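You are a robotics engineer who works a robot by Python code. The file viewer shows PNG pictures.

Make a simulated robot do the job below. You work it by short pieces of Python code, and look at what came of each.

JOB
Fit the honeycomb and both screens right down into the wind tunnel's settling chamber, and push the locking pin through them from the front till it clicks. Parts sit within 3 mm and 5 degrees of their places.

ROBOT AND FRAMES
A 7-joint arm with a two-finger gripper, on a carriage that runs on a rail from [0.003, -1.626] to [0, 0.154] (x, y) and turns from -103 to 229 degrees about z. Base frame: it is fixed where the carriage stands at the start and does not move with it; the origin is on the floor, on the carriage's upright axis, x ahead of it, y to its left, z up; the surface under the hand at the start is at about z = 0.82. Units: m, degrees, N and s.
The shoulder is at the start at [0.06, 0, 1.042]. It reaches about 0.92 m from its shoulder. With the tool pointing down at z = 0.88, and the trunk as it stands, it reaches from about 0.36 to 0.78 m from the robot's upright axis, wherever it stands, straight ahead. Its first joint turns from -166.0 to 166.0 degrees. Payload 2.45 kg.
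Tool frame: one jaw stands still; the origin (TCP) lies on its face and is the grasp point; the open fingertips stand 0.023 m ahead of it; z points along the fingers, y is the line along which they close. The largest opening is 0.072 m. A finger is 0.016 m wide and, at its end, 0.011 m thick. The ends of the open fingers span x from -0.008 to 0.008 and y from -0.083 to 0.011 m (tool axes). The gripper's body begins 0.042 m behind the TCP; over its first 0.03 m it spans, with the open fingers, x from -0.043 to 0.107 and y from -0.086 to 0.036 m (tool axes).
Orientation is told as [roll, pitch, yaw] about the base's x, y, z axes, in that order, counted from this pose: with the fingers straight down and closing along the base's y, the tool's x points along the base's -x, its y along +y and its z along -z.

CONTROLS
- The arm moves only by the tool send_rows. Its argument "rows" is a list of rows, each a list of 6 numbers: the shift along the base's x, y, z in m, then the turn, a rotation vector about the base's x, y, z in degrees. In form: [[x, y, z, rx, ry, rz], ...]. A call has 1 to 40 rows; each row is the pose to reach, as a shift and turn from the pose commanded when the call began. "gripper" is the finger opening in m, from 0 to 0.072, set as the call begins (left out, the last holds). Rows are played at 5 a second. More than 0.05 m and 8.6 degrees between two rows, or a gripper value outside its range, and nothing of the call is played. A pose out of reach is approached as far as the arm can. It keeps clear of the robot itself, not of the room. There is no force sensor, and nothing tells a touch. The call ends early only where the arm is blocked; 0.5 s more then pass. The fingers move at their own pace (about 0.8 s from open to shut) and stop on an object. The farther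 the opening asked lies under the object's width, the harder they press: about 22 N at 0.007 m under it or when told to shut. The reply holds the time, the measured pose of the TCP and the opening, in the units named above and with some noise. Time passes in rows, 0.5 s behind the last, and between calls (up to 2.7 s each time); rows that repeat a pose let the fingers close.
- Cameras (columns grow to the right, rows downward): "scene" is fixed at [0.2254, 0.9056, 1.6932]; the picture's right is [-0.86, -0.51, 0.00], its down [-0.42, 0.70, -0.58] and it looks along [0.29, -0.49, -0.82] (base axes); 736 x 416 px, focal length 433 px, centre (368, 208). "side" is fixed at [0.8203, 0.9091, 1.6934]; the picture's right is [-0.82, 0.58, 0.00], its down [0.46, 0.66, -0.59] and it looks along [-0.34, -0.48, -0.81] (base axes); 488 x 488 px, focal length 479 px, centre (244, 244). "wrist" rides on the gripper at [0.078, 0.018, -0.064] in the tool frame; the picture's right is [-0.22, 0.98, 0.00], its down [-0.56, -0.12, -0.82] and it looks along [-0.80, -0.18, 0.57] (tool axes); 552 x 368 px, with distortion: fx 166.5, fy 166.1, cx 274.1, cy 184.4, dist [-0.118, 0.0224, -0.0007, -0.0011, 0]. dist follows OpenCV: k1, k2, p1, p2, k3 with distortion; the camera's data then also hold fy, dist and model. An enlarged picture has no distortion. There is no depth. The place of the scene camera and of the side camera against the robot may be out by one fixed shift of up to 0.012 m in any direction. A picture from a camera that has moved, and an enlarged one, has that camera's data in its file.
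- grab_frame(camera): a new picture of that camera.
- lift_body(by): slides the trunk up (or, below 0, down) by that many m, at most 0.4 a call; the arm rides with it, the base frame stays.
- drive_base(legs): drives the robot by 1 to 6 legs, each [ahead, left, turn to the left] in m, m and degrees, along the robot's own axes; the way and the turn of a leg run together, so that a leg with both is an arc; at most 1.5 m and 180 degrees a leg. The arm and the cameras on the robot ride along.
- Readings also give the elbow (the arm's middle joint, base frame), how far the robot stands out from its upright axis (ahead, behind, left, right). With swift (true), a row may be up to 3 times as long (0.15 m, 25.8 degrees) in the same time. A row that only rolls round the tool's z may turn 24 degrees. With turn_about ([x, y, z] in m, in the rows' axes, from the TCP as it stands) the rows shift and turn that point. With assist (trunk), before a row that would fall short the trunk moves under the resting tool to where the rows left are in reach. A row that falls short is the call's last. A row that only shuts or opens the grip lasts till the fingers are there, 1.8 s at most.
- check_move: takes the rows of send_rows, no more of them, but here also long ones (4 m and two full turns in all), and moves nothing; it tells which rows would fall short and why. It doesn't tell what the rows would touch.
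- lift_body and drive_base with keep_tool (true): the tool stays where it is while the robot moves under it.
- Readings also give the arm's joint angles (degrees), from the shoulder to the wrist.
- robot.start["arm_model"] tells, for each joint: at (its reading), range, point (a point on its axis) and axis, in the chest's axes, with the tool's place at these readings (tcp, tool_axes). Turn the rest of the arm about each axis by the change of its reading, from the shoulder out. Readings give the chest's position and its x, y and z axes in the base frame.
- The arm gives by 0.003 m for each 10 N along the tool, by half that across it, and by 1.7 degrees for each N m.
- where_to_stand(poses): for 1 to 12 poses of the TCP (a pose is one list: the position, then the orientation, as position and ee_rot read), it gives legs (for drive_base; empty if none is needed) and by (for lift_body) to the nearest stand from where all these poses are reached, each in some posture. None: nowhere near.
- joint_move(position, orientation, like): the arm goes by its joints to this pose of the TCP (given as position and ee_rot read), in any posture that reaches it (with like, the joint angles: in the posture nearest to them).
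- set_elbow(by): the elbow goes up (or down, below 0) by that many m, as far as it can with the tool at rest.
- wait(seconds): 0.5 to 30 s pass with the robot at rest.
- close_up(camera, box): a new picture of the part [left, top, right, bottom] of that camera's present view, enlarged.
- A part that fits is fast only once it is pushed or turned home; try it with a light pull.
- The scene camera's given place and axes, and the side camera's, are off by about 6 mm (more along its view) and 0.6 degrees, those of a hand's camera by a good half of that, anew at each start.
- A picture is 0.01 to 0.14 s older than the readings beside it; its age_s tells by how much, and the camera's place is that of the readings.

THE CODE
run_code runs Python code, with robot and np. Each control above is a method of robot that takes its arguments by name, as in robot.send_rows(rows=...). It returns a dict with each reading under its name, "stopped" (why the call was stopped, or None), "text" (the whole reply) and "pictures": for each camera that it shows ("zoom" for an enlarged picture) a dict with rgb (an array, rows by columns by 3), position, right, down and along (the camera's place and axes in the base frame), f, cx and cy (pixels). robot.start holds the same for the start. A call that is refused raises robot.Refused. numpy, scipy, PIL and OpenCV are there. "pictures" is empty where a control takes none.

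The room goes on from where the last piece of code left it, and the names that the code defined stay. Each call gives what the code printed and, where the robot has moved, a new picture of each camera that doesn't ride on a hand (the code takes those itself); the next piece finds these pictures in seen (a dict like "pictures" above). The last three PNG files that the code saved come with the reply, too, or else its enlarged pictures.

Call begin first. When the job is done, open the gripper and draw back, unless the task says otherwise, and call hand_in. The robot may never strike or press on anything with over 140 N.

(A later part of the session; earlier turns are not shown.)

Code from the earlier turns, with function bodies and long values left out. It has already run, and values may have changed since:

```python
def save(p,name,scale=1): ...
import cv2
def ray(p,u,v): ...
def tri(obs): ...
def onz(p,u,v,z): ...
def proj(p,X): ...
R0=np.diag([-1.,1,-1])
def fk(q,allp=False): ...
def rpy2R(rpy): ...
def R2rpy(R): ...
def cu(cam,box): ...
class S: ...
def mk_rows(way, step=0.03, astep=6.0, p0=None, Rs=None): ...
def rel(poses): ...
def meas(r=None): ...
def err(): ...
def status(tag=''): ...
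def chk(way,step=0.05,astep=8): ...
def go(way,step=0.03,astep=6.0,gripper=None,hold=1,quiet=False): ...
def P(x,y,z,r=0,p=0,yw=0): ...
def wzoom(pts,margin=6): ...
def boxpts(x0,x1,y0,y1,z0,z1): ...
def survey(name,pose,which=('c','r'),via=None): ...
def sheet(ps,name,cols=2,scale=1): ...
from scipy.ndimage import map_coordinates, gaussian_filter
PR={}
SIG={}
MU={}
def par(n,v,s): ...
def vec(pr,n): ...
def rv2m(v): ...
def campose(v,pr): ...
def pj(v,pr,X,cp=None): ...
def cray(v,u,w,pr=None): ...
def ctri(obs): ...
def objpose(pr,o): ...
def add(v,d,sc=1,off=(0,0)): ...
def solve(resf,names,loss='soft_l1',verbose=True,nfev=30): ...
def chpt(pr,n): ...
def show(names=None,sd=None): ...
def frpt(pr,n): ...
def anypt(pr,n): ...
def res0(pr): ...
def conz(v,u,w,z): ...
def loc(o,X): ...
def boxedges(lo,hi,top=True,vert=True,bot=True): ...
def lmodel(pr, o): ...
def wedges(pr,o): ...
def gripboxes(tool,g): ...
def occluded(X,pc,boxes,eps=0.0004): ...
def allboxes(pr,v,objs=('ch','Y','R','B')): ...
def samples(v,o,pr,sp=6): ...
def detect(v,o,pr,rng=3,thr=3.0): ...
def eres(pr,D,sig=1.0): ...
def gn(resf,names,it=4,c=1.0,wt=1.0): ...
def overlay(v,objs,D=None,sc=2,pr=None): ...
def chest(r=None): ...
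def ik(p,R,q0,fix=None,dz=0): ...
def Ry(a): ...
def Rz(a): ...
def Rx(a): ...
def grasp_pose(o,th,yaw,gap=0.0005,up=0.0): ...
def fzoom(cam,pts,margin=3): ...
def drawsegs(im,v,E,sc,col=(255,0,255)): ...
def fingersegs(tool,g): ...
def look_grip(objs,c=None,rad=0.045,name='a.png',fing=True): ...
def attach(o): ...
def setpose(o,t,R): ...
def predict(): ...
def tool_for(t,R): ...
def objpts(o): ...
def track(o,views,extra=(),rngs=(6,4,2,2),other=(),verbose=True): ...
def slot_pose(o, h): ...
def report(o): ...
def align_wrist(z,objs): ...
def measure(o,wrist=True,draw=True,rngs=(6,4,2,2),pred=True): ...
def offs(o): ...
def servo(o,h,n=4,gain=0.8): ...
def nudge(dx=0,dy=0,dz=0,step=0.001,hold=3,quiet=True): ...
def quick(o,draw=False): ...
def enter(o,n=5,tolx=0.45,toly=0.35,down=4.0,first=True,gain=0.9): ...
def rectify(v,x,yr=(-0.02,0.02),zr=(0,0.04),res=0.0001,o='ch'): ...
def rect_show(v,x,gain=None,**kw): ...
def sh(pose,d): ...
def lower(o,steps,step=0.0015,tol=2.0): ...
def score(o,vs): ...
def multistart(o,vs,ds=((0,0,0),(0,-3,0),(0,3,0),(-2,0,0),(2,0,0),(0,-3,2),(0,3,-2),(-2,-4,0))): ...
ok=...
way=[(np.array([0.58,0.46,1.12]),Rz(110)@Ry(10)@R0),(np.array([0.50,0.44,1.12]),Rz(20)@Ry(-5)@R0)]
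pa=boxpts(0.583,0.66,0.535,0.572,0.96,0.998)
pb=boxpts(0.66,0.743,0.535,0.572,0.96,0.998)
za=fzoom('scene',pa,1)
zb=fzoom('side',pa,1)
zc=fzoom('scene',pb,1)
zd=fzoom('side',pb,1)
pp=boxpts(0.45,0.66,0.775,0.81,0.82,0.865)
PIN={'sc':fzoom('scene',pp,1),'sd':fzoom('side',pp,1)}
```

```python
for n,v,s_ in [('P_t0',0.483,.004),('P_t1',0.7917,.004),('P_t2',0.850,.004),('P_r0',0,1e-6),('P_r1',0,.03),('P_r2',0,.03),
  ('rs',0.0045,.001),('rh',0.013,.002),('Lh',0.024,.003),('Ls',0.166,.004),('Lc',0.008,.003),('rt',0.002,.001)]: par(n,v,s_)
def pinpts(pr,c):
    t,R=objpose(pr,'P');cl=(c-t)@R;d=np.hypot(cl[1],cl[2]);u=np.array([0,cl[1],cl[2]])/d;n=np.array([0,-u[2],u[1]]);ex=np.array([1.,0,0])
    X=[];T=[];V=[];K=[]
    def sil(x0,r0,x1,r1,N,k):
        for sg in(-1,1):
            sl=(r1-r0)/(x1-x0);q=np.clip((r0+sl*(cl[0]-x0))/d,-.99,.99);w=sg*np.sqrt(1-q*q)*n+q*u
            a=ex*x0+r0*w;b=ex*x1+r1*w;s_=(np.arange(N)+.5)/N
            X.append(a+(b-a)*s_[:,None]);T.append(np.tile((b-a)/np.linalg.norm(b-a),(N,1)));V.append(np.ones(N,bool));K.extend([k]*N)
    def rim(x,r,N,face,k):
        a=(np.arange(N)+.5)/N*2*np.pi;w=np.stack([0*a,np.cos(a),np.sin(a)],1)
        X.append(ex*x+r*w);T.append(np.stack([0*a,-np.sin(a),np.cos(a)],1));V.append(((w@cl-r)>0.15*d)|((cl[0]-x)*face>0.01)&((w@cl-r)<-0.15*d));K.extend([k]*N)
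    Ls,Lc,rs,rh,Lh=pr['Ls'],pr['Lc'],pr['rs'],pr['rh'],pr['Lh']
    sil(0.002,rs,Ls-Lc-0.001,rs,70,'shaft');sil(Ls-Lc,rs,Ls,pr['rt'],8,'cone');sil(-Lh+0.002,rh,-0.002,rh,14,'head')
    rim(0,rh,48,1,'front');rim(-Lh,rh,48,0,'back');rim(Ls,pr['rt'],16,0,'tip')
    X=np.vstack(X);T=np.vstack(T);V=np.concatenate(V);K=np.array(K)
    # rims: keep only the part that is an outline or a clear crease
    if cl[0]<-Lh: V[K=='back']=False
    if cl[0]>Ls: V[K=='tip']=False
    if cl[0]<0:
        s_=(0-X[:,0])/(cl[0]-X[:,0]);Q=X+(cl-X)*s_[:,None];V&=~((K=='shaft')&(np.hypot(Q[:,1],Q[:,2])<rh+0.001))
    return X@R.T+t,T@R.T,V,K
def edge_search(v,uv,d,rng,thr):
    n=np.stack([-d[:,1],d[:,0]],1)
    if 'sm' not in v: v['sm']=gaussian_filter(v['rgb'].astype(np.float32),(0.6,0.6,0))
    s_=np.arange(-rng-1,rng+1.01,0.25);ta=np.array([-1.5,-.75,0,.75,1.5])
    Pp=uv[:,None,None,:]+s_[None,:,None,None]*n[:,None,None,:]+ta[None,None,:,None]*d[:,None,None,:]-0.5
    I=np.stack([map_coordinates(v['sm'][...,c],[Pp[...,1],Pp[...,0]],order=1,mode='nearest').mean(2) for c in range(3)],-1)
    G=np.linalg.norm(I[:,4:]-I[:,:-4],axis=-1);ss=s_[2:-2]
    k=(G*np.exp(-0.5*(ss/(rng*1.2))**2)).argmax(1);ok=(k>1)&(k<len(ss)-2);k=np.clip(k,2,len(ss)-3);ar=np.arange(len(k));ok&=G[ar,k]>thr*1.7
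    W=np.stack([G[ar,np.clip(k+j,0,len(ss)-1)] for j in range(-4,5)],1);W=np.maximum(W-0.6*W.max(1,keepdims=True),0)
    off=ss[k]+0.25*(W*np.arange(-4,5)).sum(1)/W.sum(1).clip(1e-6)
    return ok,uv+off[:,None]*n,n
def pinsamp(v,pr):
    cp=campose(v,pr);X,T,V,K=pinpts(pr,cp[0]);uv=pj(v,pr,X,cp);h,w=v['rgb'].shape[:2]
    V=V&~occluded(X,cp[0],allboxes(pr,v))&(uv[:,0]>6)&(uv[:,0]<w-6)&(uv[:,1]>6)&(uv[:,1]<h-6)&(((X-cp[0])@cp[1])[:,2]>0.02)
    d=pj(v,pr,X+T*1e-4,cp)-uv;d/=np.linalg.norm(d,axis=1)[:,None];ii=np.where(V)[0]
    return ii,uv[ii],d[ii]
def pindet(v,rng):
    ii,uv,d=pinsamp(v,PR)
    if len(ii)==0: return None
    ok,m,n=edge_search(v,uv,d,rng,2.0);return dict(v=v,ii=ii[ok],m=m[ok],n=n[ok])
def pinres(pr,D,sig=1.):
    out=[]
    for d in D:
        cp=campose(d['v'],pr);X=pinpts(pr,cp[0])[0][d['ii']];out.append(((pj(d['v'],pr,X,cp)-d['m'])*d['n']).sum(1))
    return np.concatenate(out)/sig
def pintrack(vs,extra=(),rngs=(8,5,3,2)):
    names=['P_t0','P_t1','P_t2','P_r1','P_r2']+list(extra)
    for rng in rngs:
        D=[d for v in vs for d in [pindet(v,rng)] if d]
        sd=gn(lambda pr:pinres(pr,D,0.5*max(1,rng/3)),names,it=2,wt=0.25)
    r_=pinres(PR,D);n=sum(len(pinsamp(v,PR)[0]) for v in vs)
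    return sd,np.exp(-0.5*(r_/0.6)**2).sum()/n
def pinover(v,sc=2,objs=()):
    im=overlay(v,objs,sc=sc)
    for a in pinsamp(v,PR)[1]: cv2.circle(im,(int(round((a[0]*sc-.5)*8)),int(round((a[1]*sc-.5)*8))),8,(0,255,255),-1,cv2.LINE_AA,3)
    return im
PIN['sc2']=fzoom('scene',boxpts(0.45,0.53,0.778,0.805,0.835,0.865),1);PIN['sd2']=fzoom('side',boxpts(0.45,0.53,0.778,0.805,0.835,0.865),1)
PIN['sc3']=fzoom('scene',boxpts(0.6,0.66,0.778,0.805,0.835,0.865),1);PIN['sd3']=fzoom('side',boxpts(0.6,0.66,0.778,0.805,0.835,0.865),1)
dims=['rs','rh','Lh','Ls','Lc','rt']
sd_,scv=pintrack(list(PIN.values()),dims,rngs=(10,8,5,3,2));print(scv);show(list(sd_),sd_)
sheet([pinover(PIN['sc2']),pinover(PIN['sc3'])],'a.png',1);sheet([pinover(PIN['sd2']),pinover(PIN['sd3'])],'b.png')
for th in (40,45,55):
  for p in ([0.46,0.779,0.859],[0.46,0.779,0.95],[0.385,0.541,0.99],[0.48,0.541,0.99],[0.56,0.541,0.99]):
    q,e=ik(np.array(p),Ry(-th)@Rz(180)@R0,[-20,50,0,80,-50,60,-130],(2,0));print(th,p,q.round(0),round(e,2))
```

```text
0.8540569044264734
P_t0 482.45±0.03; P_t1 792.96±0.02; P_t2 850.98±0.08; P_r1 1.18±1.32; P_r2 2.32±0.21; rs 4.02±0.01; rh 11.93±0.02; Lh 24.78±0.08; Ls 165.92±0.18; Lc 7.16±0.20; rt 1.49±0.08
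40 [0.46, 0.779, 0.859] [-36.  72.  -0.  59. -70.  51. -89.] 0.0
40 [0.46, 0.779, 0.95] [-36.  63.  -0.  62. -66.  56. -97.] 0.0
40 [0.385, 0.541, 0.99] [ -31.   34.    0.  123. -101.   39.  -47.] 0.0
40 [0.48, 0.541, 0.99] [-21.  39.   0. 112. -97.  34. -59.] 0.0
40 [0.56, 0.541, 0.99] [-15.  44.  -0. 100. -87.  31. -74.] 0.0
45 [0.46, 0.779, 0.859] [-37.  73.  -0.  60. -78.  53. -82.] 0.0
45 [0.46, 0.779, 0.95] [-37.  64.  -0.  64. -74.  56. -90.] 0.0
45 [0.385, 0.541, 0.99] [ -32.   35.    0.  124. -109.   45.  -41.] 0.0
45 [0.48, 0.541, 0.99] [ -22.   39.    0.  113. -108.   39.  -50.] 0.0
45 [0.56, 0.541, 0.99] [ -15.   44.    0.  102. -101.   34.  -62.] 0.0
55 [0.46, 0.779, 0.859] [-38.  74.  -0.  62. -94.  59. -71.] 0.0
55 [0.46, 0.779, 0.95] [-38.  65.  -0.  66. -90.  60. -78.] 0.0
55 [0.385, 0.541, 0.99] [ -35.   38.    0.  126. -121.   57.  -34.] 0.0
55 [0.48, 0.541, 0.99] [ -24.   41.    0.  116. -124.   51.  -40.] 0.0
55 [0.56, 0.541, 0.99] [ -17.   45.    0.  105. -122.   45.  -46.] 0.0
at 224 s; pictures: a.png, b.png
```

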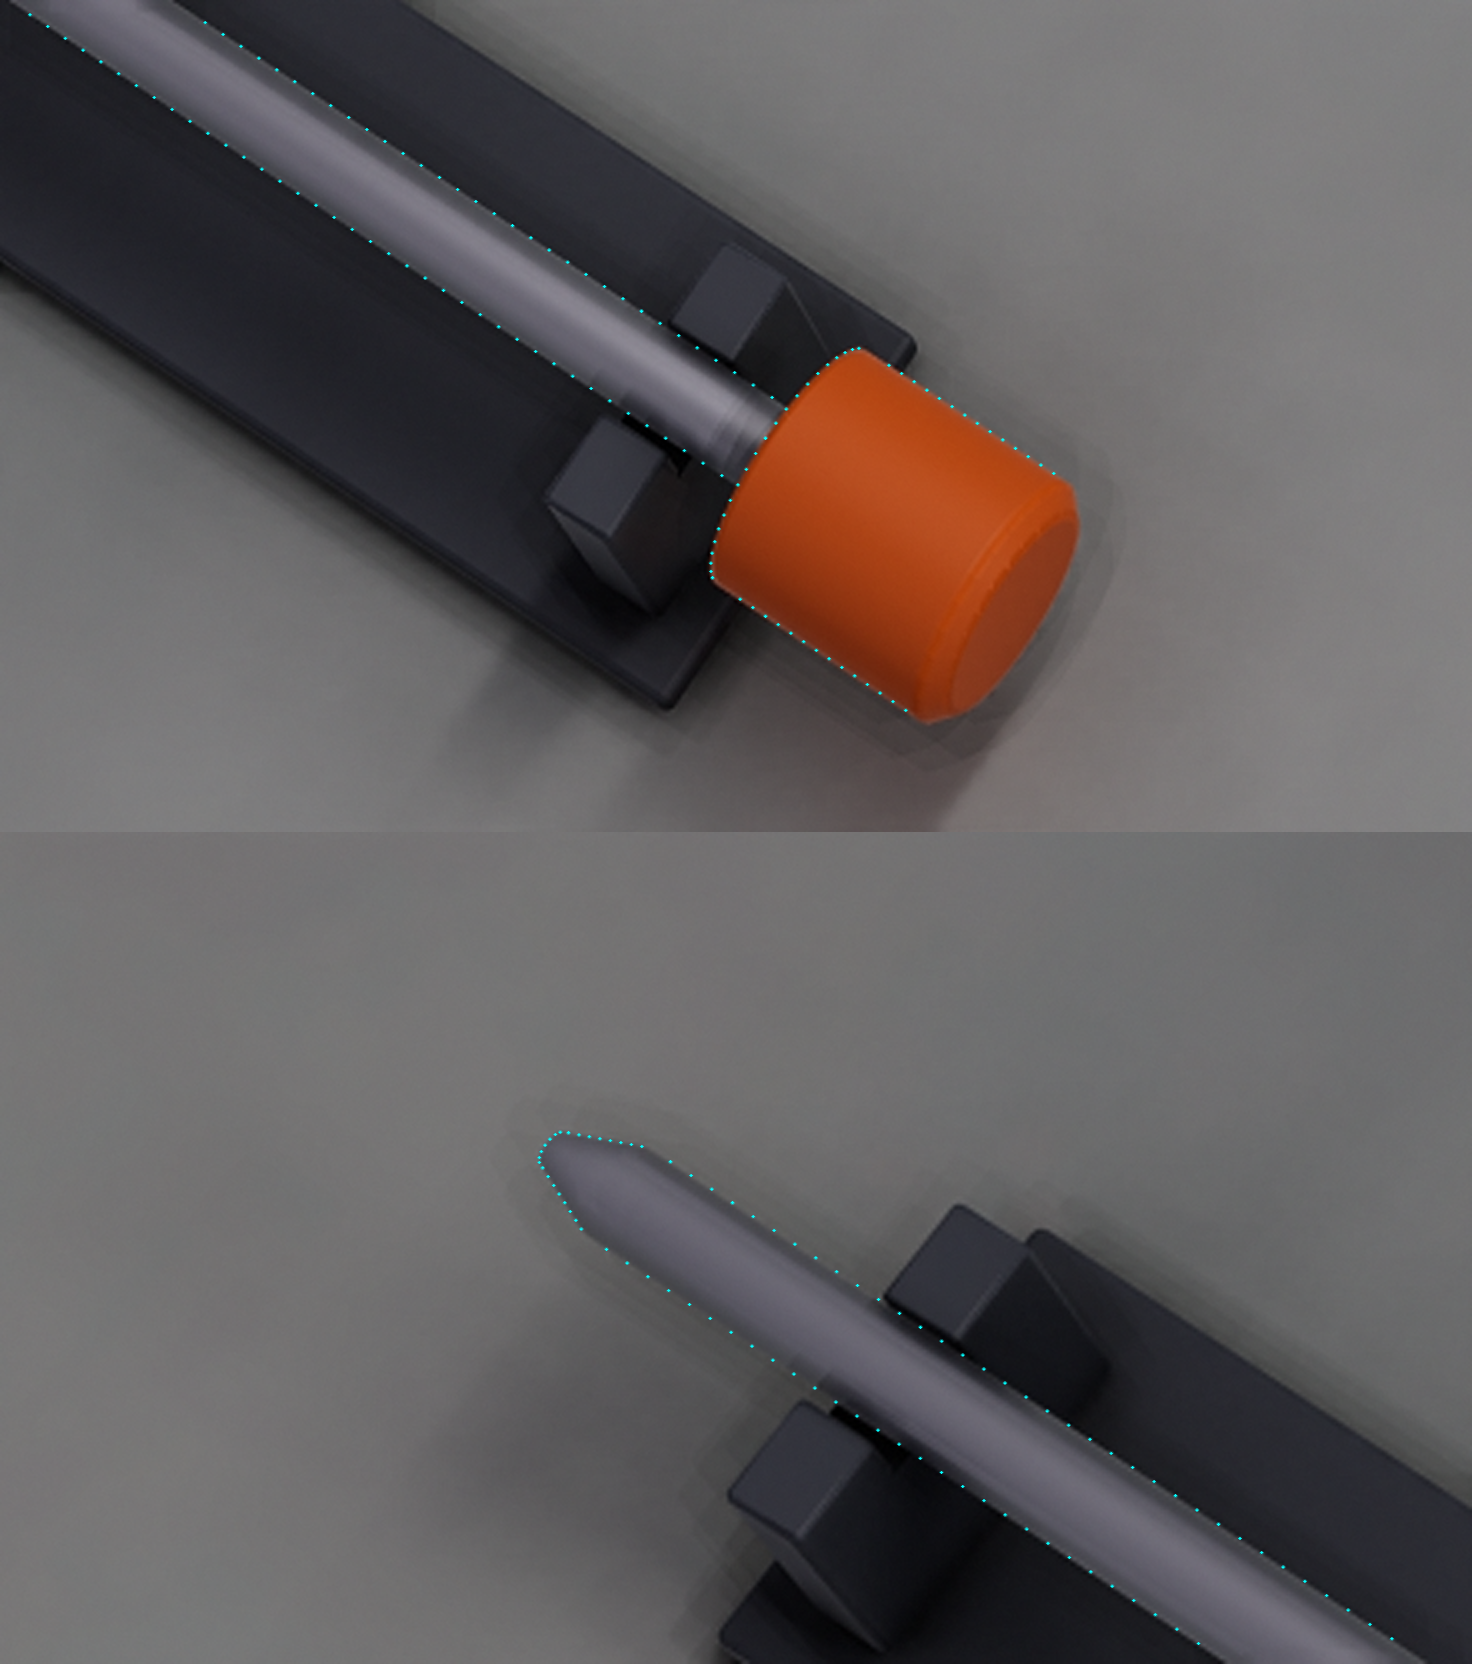

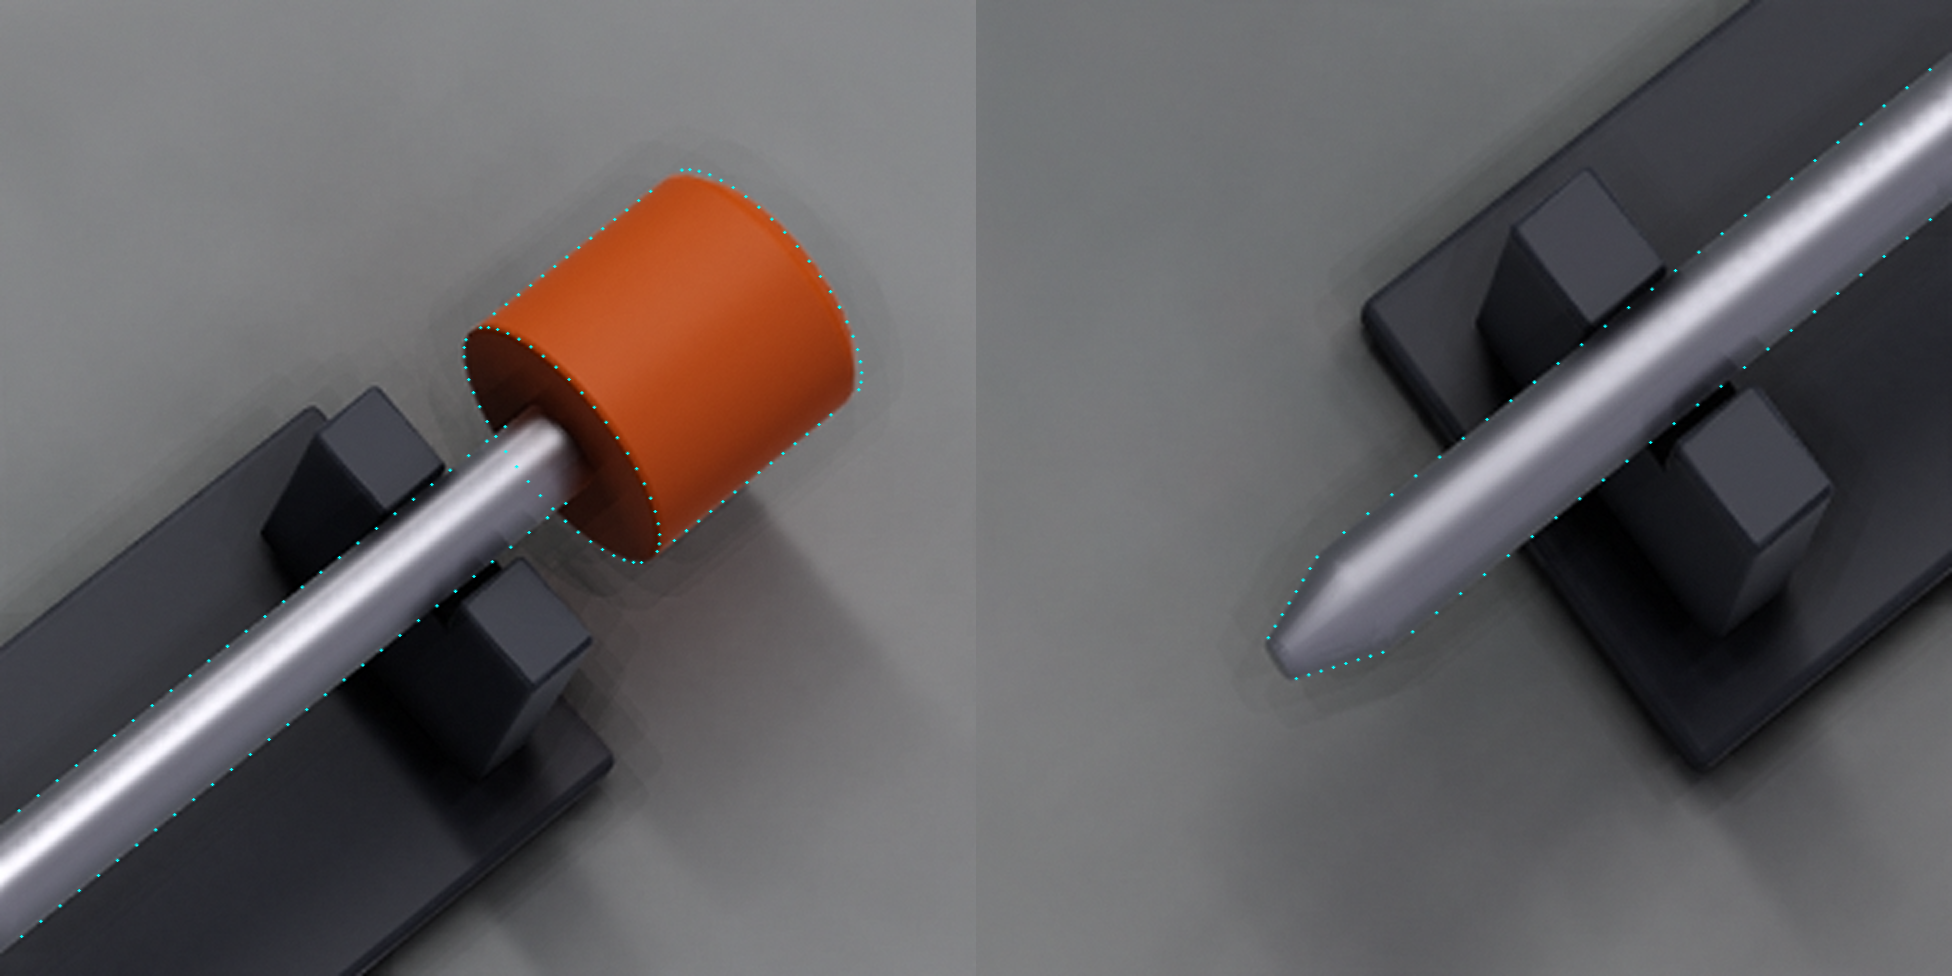

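```python
for n in dims: MU[n]=PR[n]
S.p=S.p+np.array([-0.0014,-0.0014,0])
PIN0=objpose(PR,'P')
def pin_grasp(gap,up,back=0.0):
    t,Rp=PIN0;R=Rz(np.degrees(PR['P_r2']))@Ry(-45)@Rz(180)@R0
    return t+Rp@[-0.014,0,0]-0.012*R[:,2]+(0.012+gap)*R[:,1]+np.array([-back,0,up]),R
way=[(np.array([0.46,0.58,1.12]),Rz(95)@Ry(15)@R0),(np.array([0.44,0.72,1.04]),Rz(170)@Ry(38)@R0),pin_grasp(0.006,0.07)]
t=chk(way);print(t)
assert 'every row is in reach' in t
go(way,step=0.025,astep=6,hold=1)
t=chk([pin_grasp(0.006,0.0)]);print(t)
go([pin_grasp(0.006,0.03)],step=0.012,hold=2)
def look_pin(fing=True,rad=0.04):
    p,R=meas();c=objpose(PR,'P')[0]+[-0.01,0,0.01]
    pts=boxpts(c[0]-rad,c[0]+rad,c[1]-rad*.8,c[1]+rad*.8,c[2]-0.02,c[2]+0.02)
    zs=[fzoom('scene',pts),fzoom('side',pts)]
    z,w=wzoom(np.array(boxpts(-0.02,0.06,-0.05,0.02,0.0,0.08))@R.T+p);z['grip']=S.last['grip_width'];zs.append(z)
    ims=[pinover(v) for v in zs]
    if fing: ims=[drawsegs(im,v,fingersegs((S.p,S.R),S.last['grip_width']),2) for im,v in zip(ims,zs)]
    for im,n in zip(ims,'abc'): save({'rgb':im},n+'.png')
    return zs
zs=look_pin()
```

```text
every row is in reach
 pos [0.4603, 0.776, 0.929] rot [-0.1, 45.0, -179.9] grip 0.0514 err mm [ 0.3  1.1 -0.5] deg [0.07 0.   0.04] q [-32.2, 65.6, 9.3, 64.3, -86.1, 60.1, -85.9] stopped None
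every row is in reach
 pos [0.4602, 0.7759, 0.8881] rot [-0.1, 45.0, -179.9] grip 0.0514 err mm [ 0.2  1.  -1.4] deg [0.07 0.   0.04] q [-32.8, 69.5, 8.1, 63.3, -87.1, 58.0, -82.1] stopped None
at 233 s; pictures: scene, side, a.png, b.png, c.png
```

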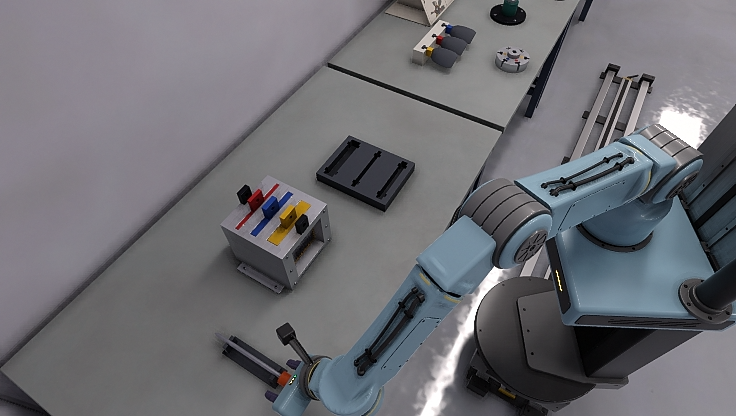

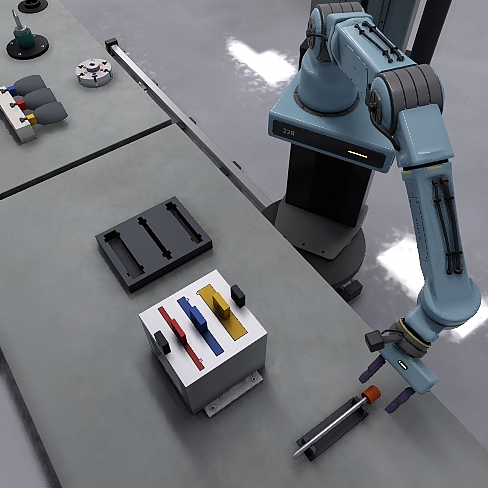

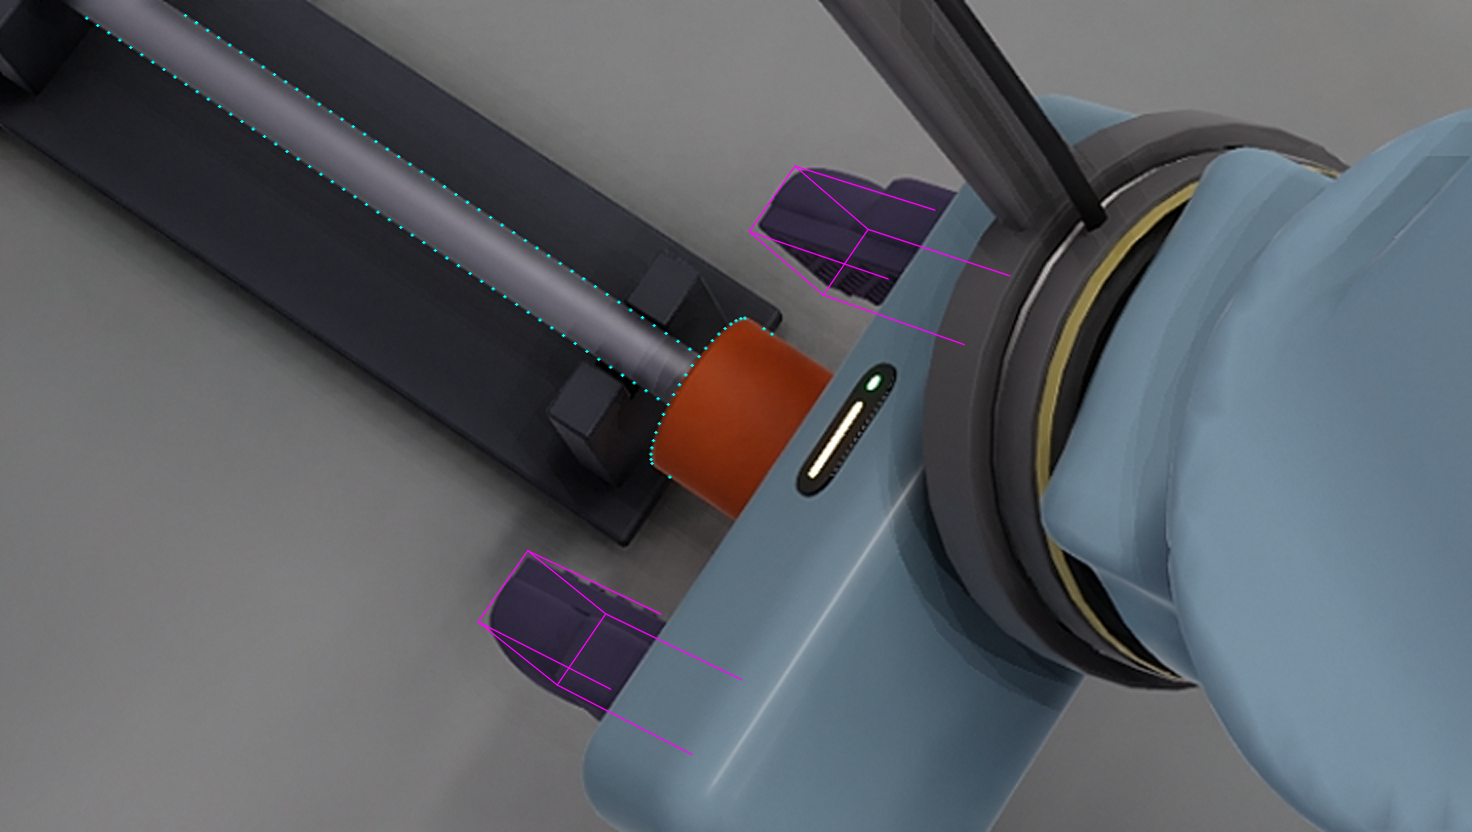

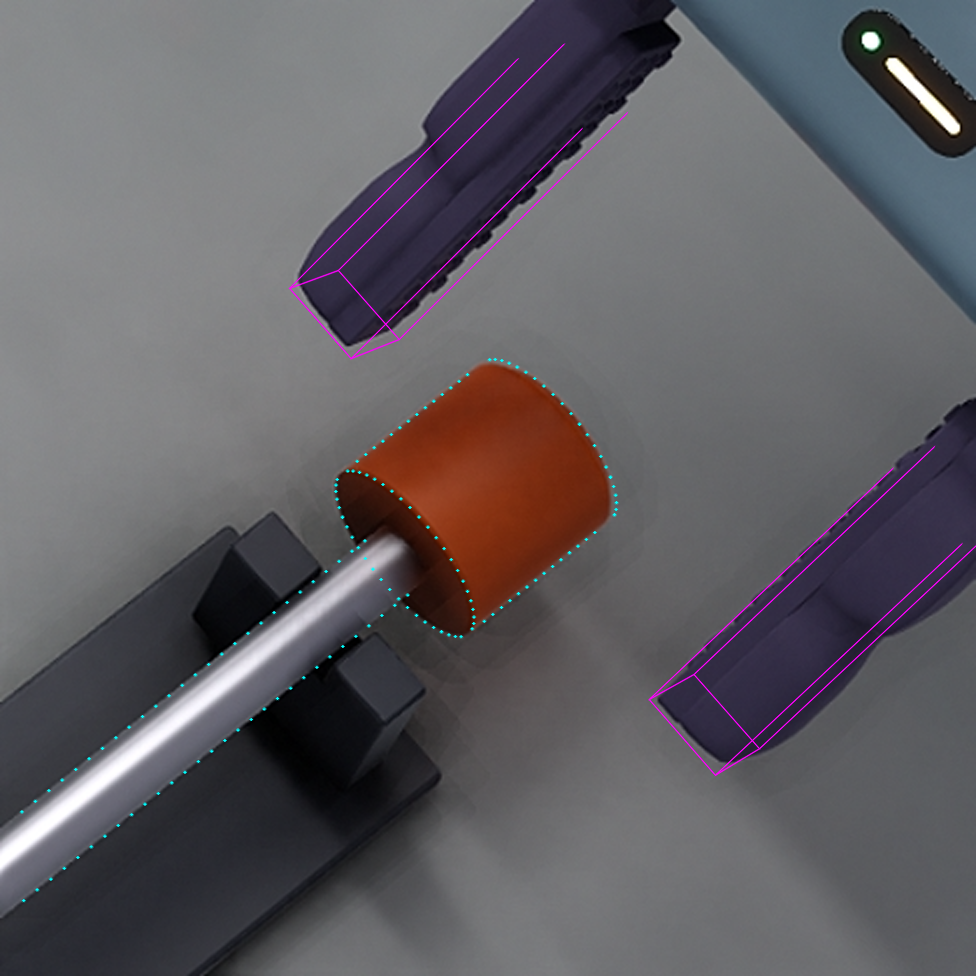

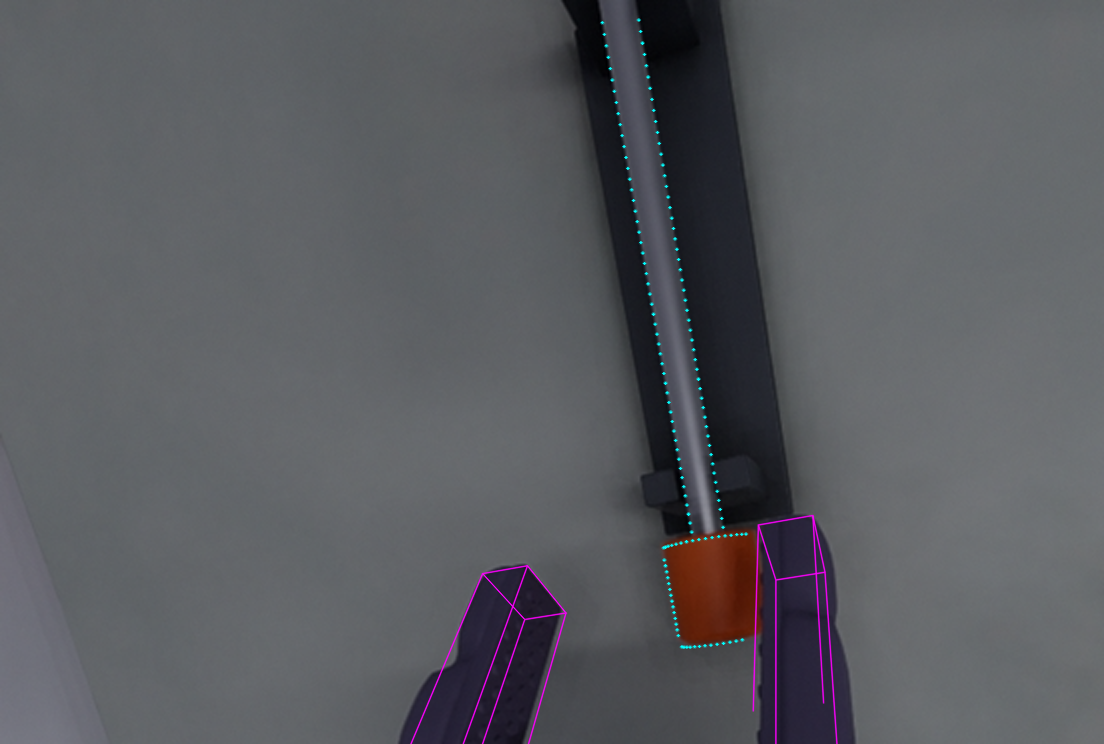

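```python
go([pin_grasp(0.004,0.0)],step=0.006,hold=1,gripper=0.04)
go([pin_grasp(-0.0002,0.0)],step=0.0015,hold=2)
go([(S.p,S.R)],gripper=0.0,hold=6)
zs=look_pin()
```

```text
pos [0.4607, 0.7771, 0.8577] rot [0.0, 45.3, -180.0] grip 0.0397 err mm [ 0.7  0.2 -1.8] deg [ 0.   -0.3  -0.13] q [-32.3, 73.1, 9.5, 61.0, -89.8, 58.2, -80.3] stopped None
 pos [0.4613, 0.7818, 0.8583] rot [-0.1, 45.1, -179.8] grip 0.0397 err mm [ 1.3  0.7 -1.2] deg [ 0.07 -0.1   0.14] q [-32.5, 73.7, 9.6, 59.6, -89.3, 58.7, -81.5] stopped None
 pos [0.4604, 0.7816, 0.8586] rot [-0.3, 45.1, -179.7] grip 0.0228 err mm [ 0.4  0.5 -0.9] deg [ 0.21 -0.1   0.38] q [-32.6, 73.7, 9.6, 59.4, -89.3, 58.7, -81.6] stopped None
at 238 s; pictures: scene, side, a.png, b.png, c.png
```

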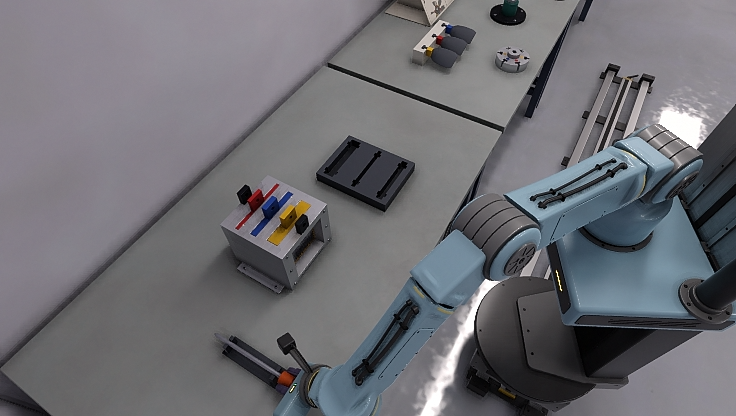

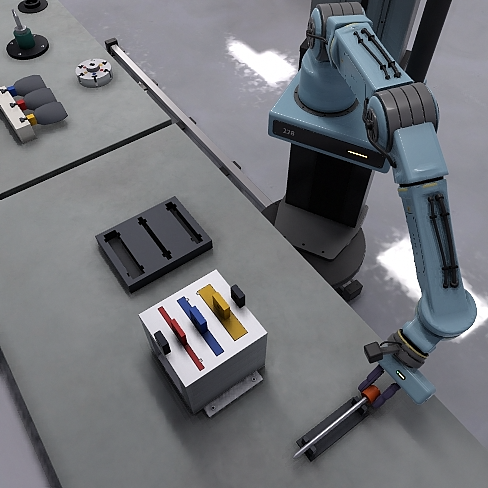

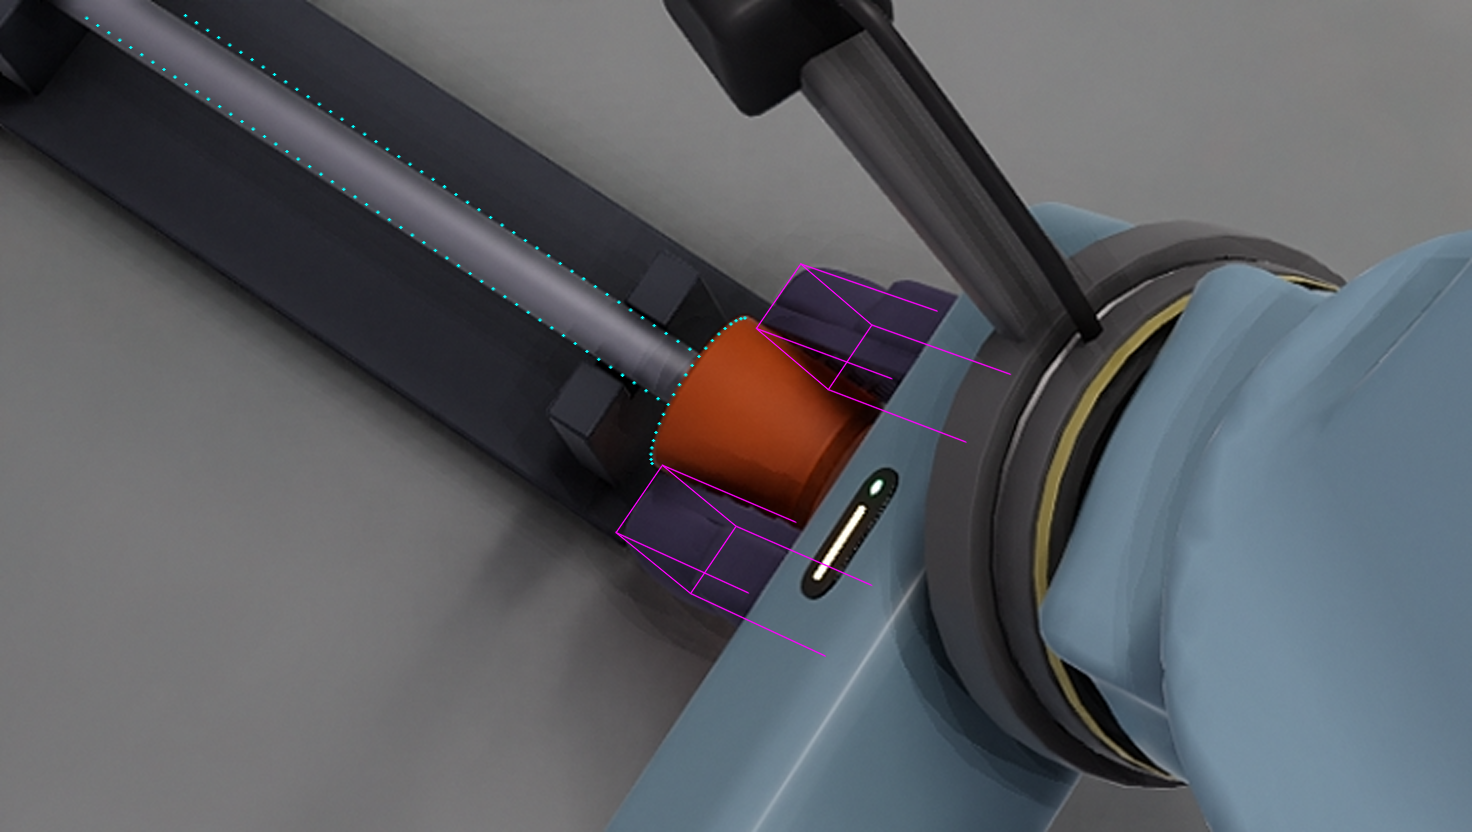

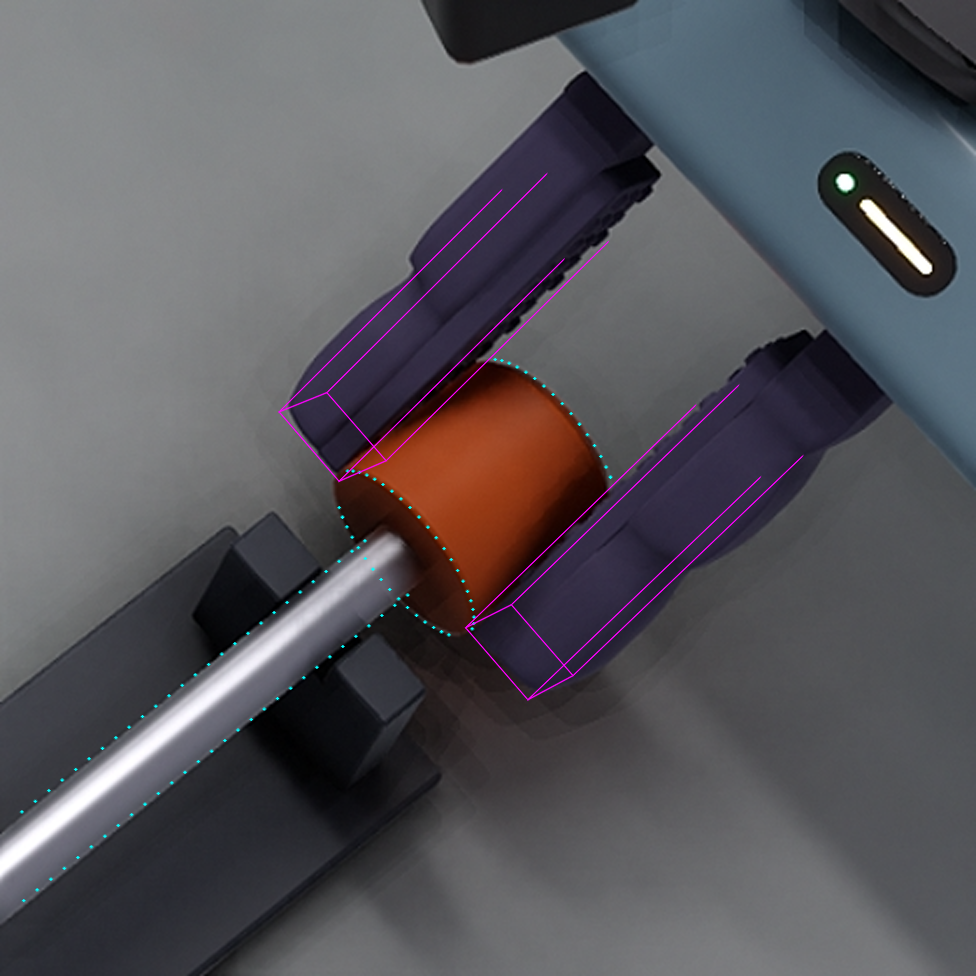

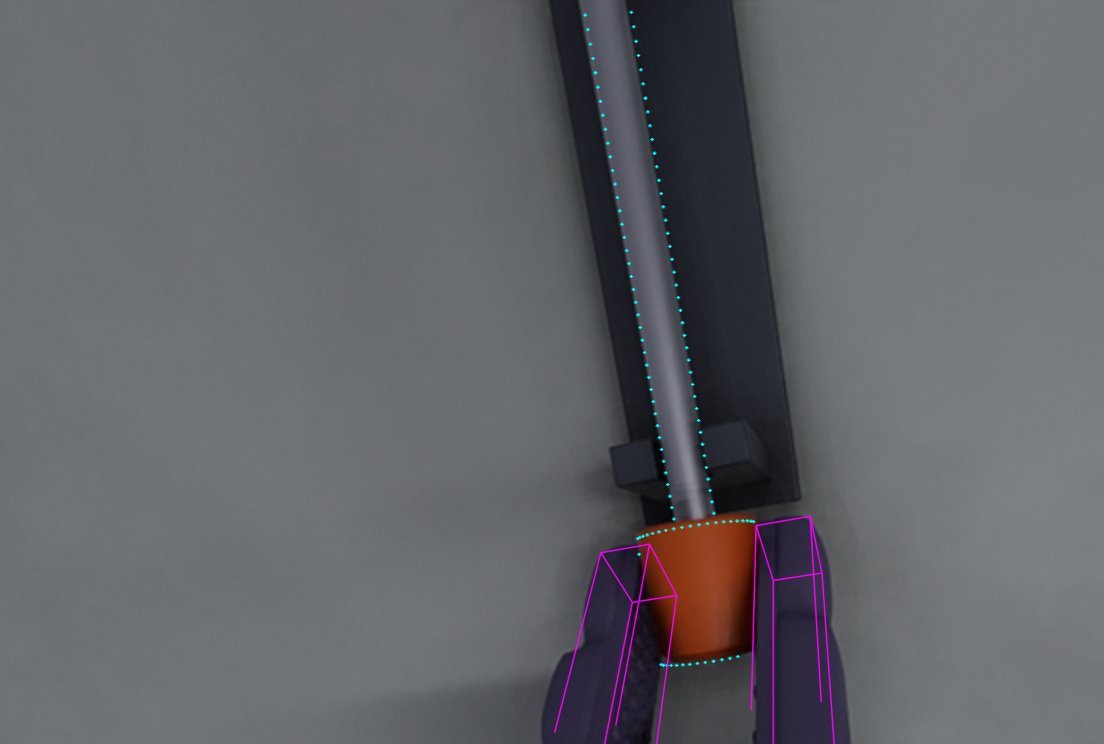

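```python
def pinmeasure(pred=True,rngs=(8,5,3,2),draw=True,rep=True):
    if pred: predict()
    t,R=objpose(PR,'P');L=PR['Ls']
    def bx(a,b,r=0.014): return np.array(boxpts(a,b,-r,r,-r,r))@R.T+t
    vs=[fzoom(c,b,1) for b in (bx(-0.03,0.06),bx(L-0.07,L+0.025)) for c in('scene','side')]
    for i in range(3): SIG[f'P_t{i}']=0.003
    p0=(t,R);tip0=t+R[:,0]*L
    sd,scv=pintrack(vs,rngs=rngs)
    t,R=objpose(PR,'P');tip=t+R[:,0]*L
    print(' pin score %.2f'%scv,'head-pred',((t-p0[0])*1000).round(2),'tip-pred',((tip-tip0)*1000).round(2),'sd z %.2f pitch %.2f'%(sd['P_t2']*1000,np.degrees(sd['P_r1'])))
    if rep: pinreport()
    if draw: sheet([pinover(vs[0]),pinover(vs[2])],'a.png',1);sheet([pinover(vs[1]),pinover(vs[3])],'b.png')
    return vs
HOLE=np.array([-0.080,0.0001,0.0206])
def pinoffs():
    t,R=objpose(PR,'P');tip=t+R[:,0]*PR['Ls'];return (loc('ch',t)-HOLE)*1000,(loc('ch',tip)-HOLE)*1000
def pinreport():
    h,tp=pinoffs();d=tp-h;print(' rel. front hole: shoulder',h.round(2),'tip',tp.round(2),'yaw %.2f rise %.2f deg'%(np.degrees(d[1]/d[0]),np.degrees(d[2]/d[0])))
vs=pinmeasure(pred=False,draw=False);attach('P')
go([(S.p+[0,0,0.02],S.R)],step=0.003,hold=2)
vs=pinmeasure(rngs=(12,8,5,3,2),draw=False)
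S.last=robot.wait(seconds=3);vs=pinmeasure(pred=False)
```

```text
pin score 0.85 head-pred [ 0.04 -0.27 -0.14] tip-pred [ 0.03  1.55 -0.  ] sd z 0.09 pitch 0.06
 rel. front hole: shoulder [ -99.91  239.06 -130.22] tip [  65.99  240.79 -130.41] yaw 0.60 rise -0.07 deg
 pos [0.4608, 0.7816, 0.879] rot [-0.2, 45.0, -179.7] grip 0.0228 err mm [ 0.8  0.5 -0.5] deg [0.14 0.   0.31] q [-32.5, 71.5, 9.7, 60.6, -88.4, 59.4, -83.1] stopped None
 pin score 0.90 head-pred [ 0.2  -0.28  0.17] tip-pred [ 0.2  -0.72 -0.26] sd z 0.08 pitch 0.06
 rel. front hole: shoulder [ -99.7   238.78 -110.05] tip [  66.21  240.08 -110.67] yaw 0.45 rise -0.21 deg
 pin score 0.90 head-pred [-0.22  0.08 -0.22] tip-pred [-0.22 -0.   -0.29] sd z 0.08 pitch 0.06
 rel. front hole: shoulder [ -99.92  238.86 -110.27] tip [  65.99  240.08 -110.96] yaw 0.42 rise -0.24 deg
at 243 s; pictures: scene, side, a.png, b.png
```

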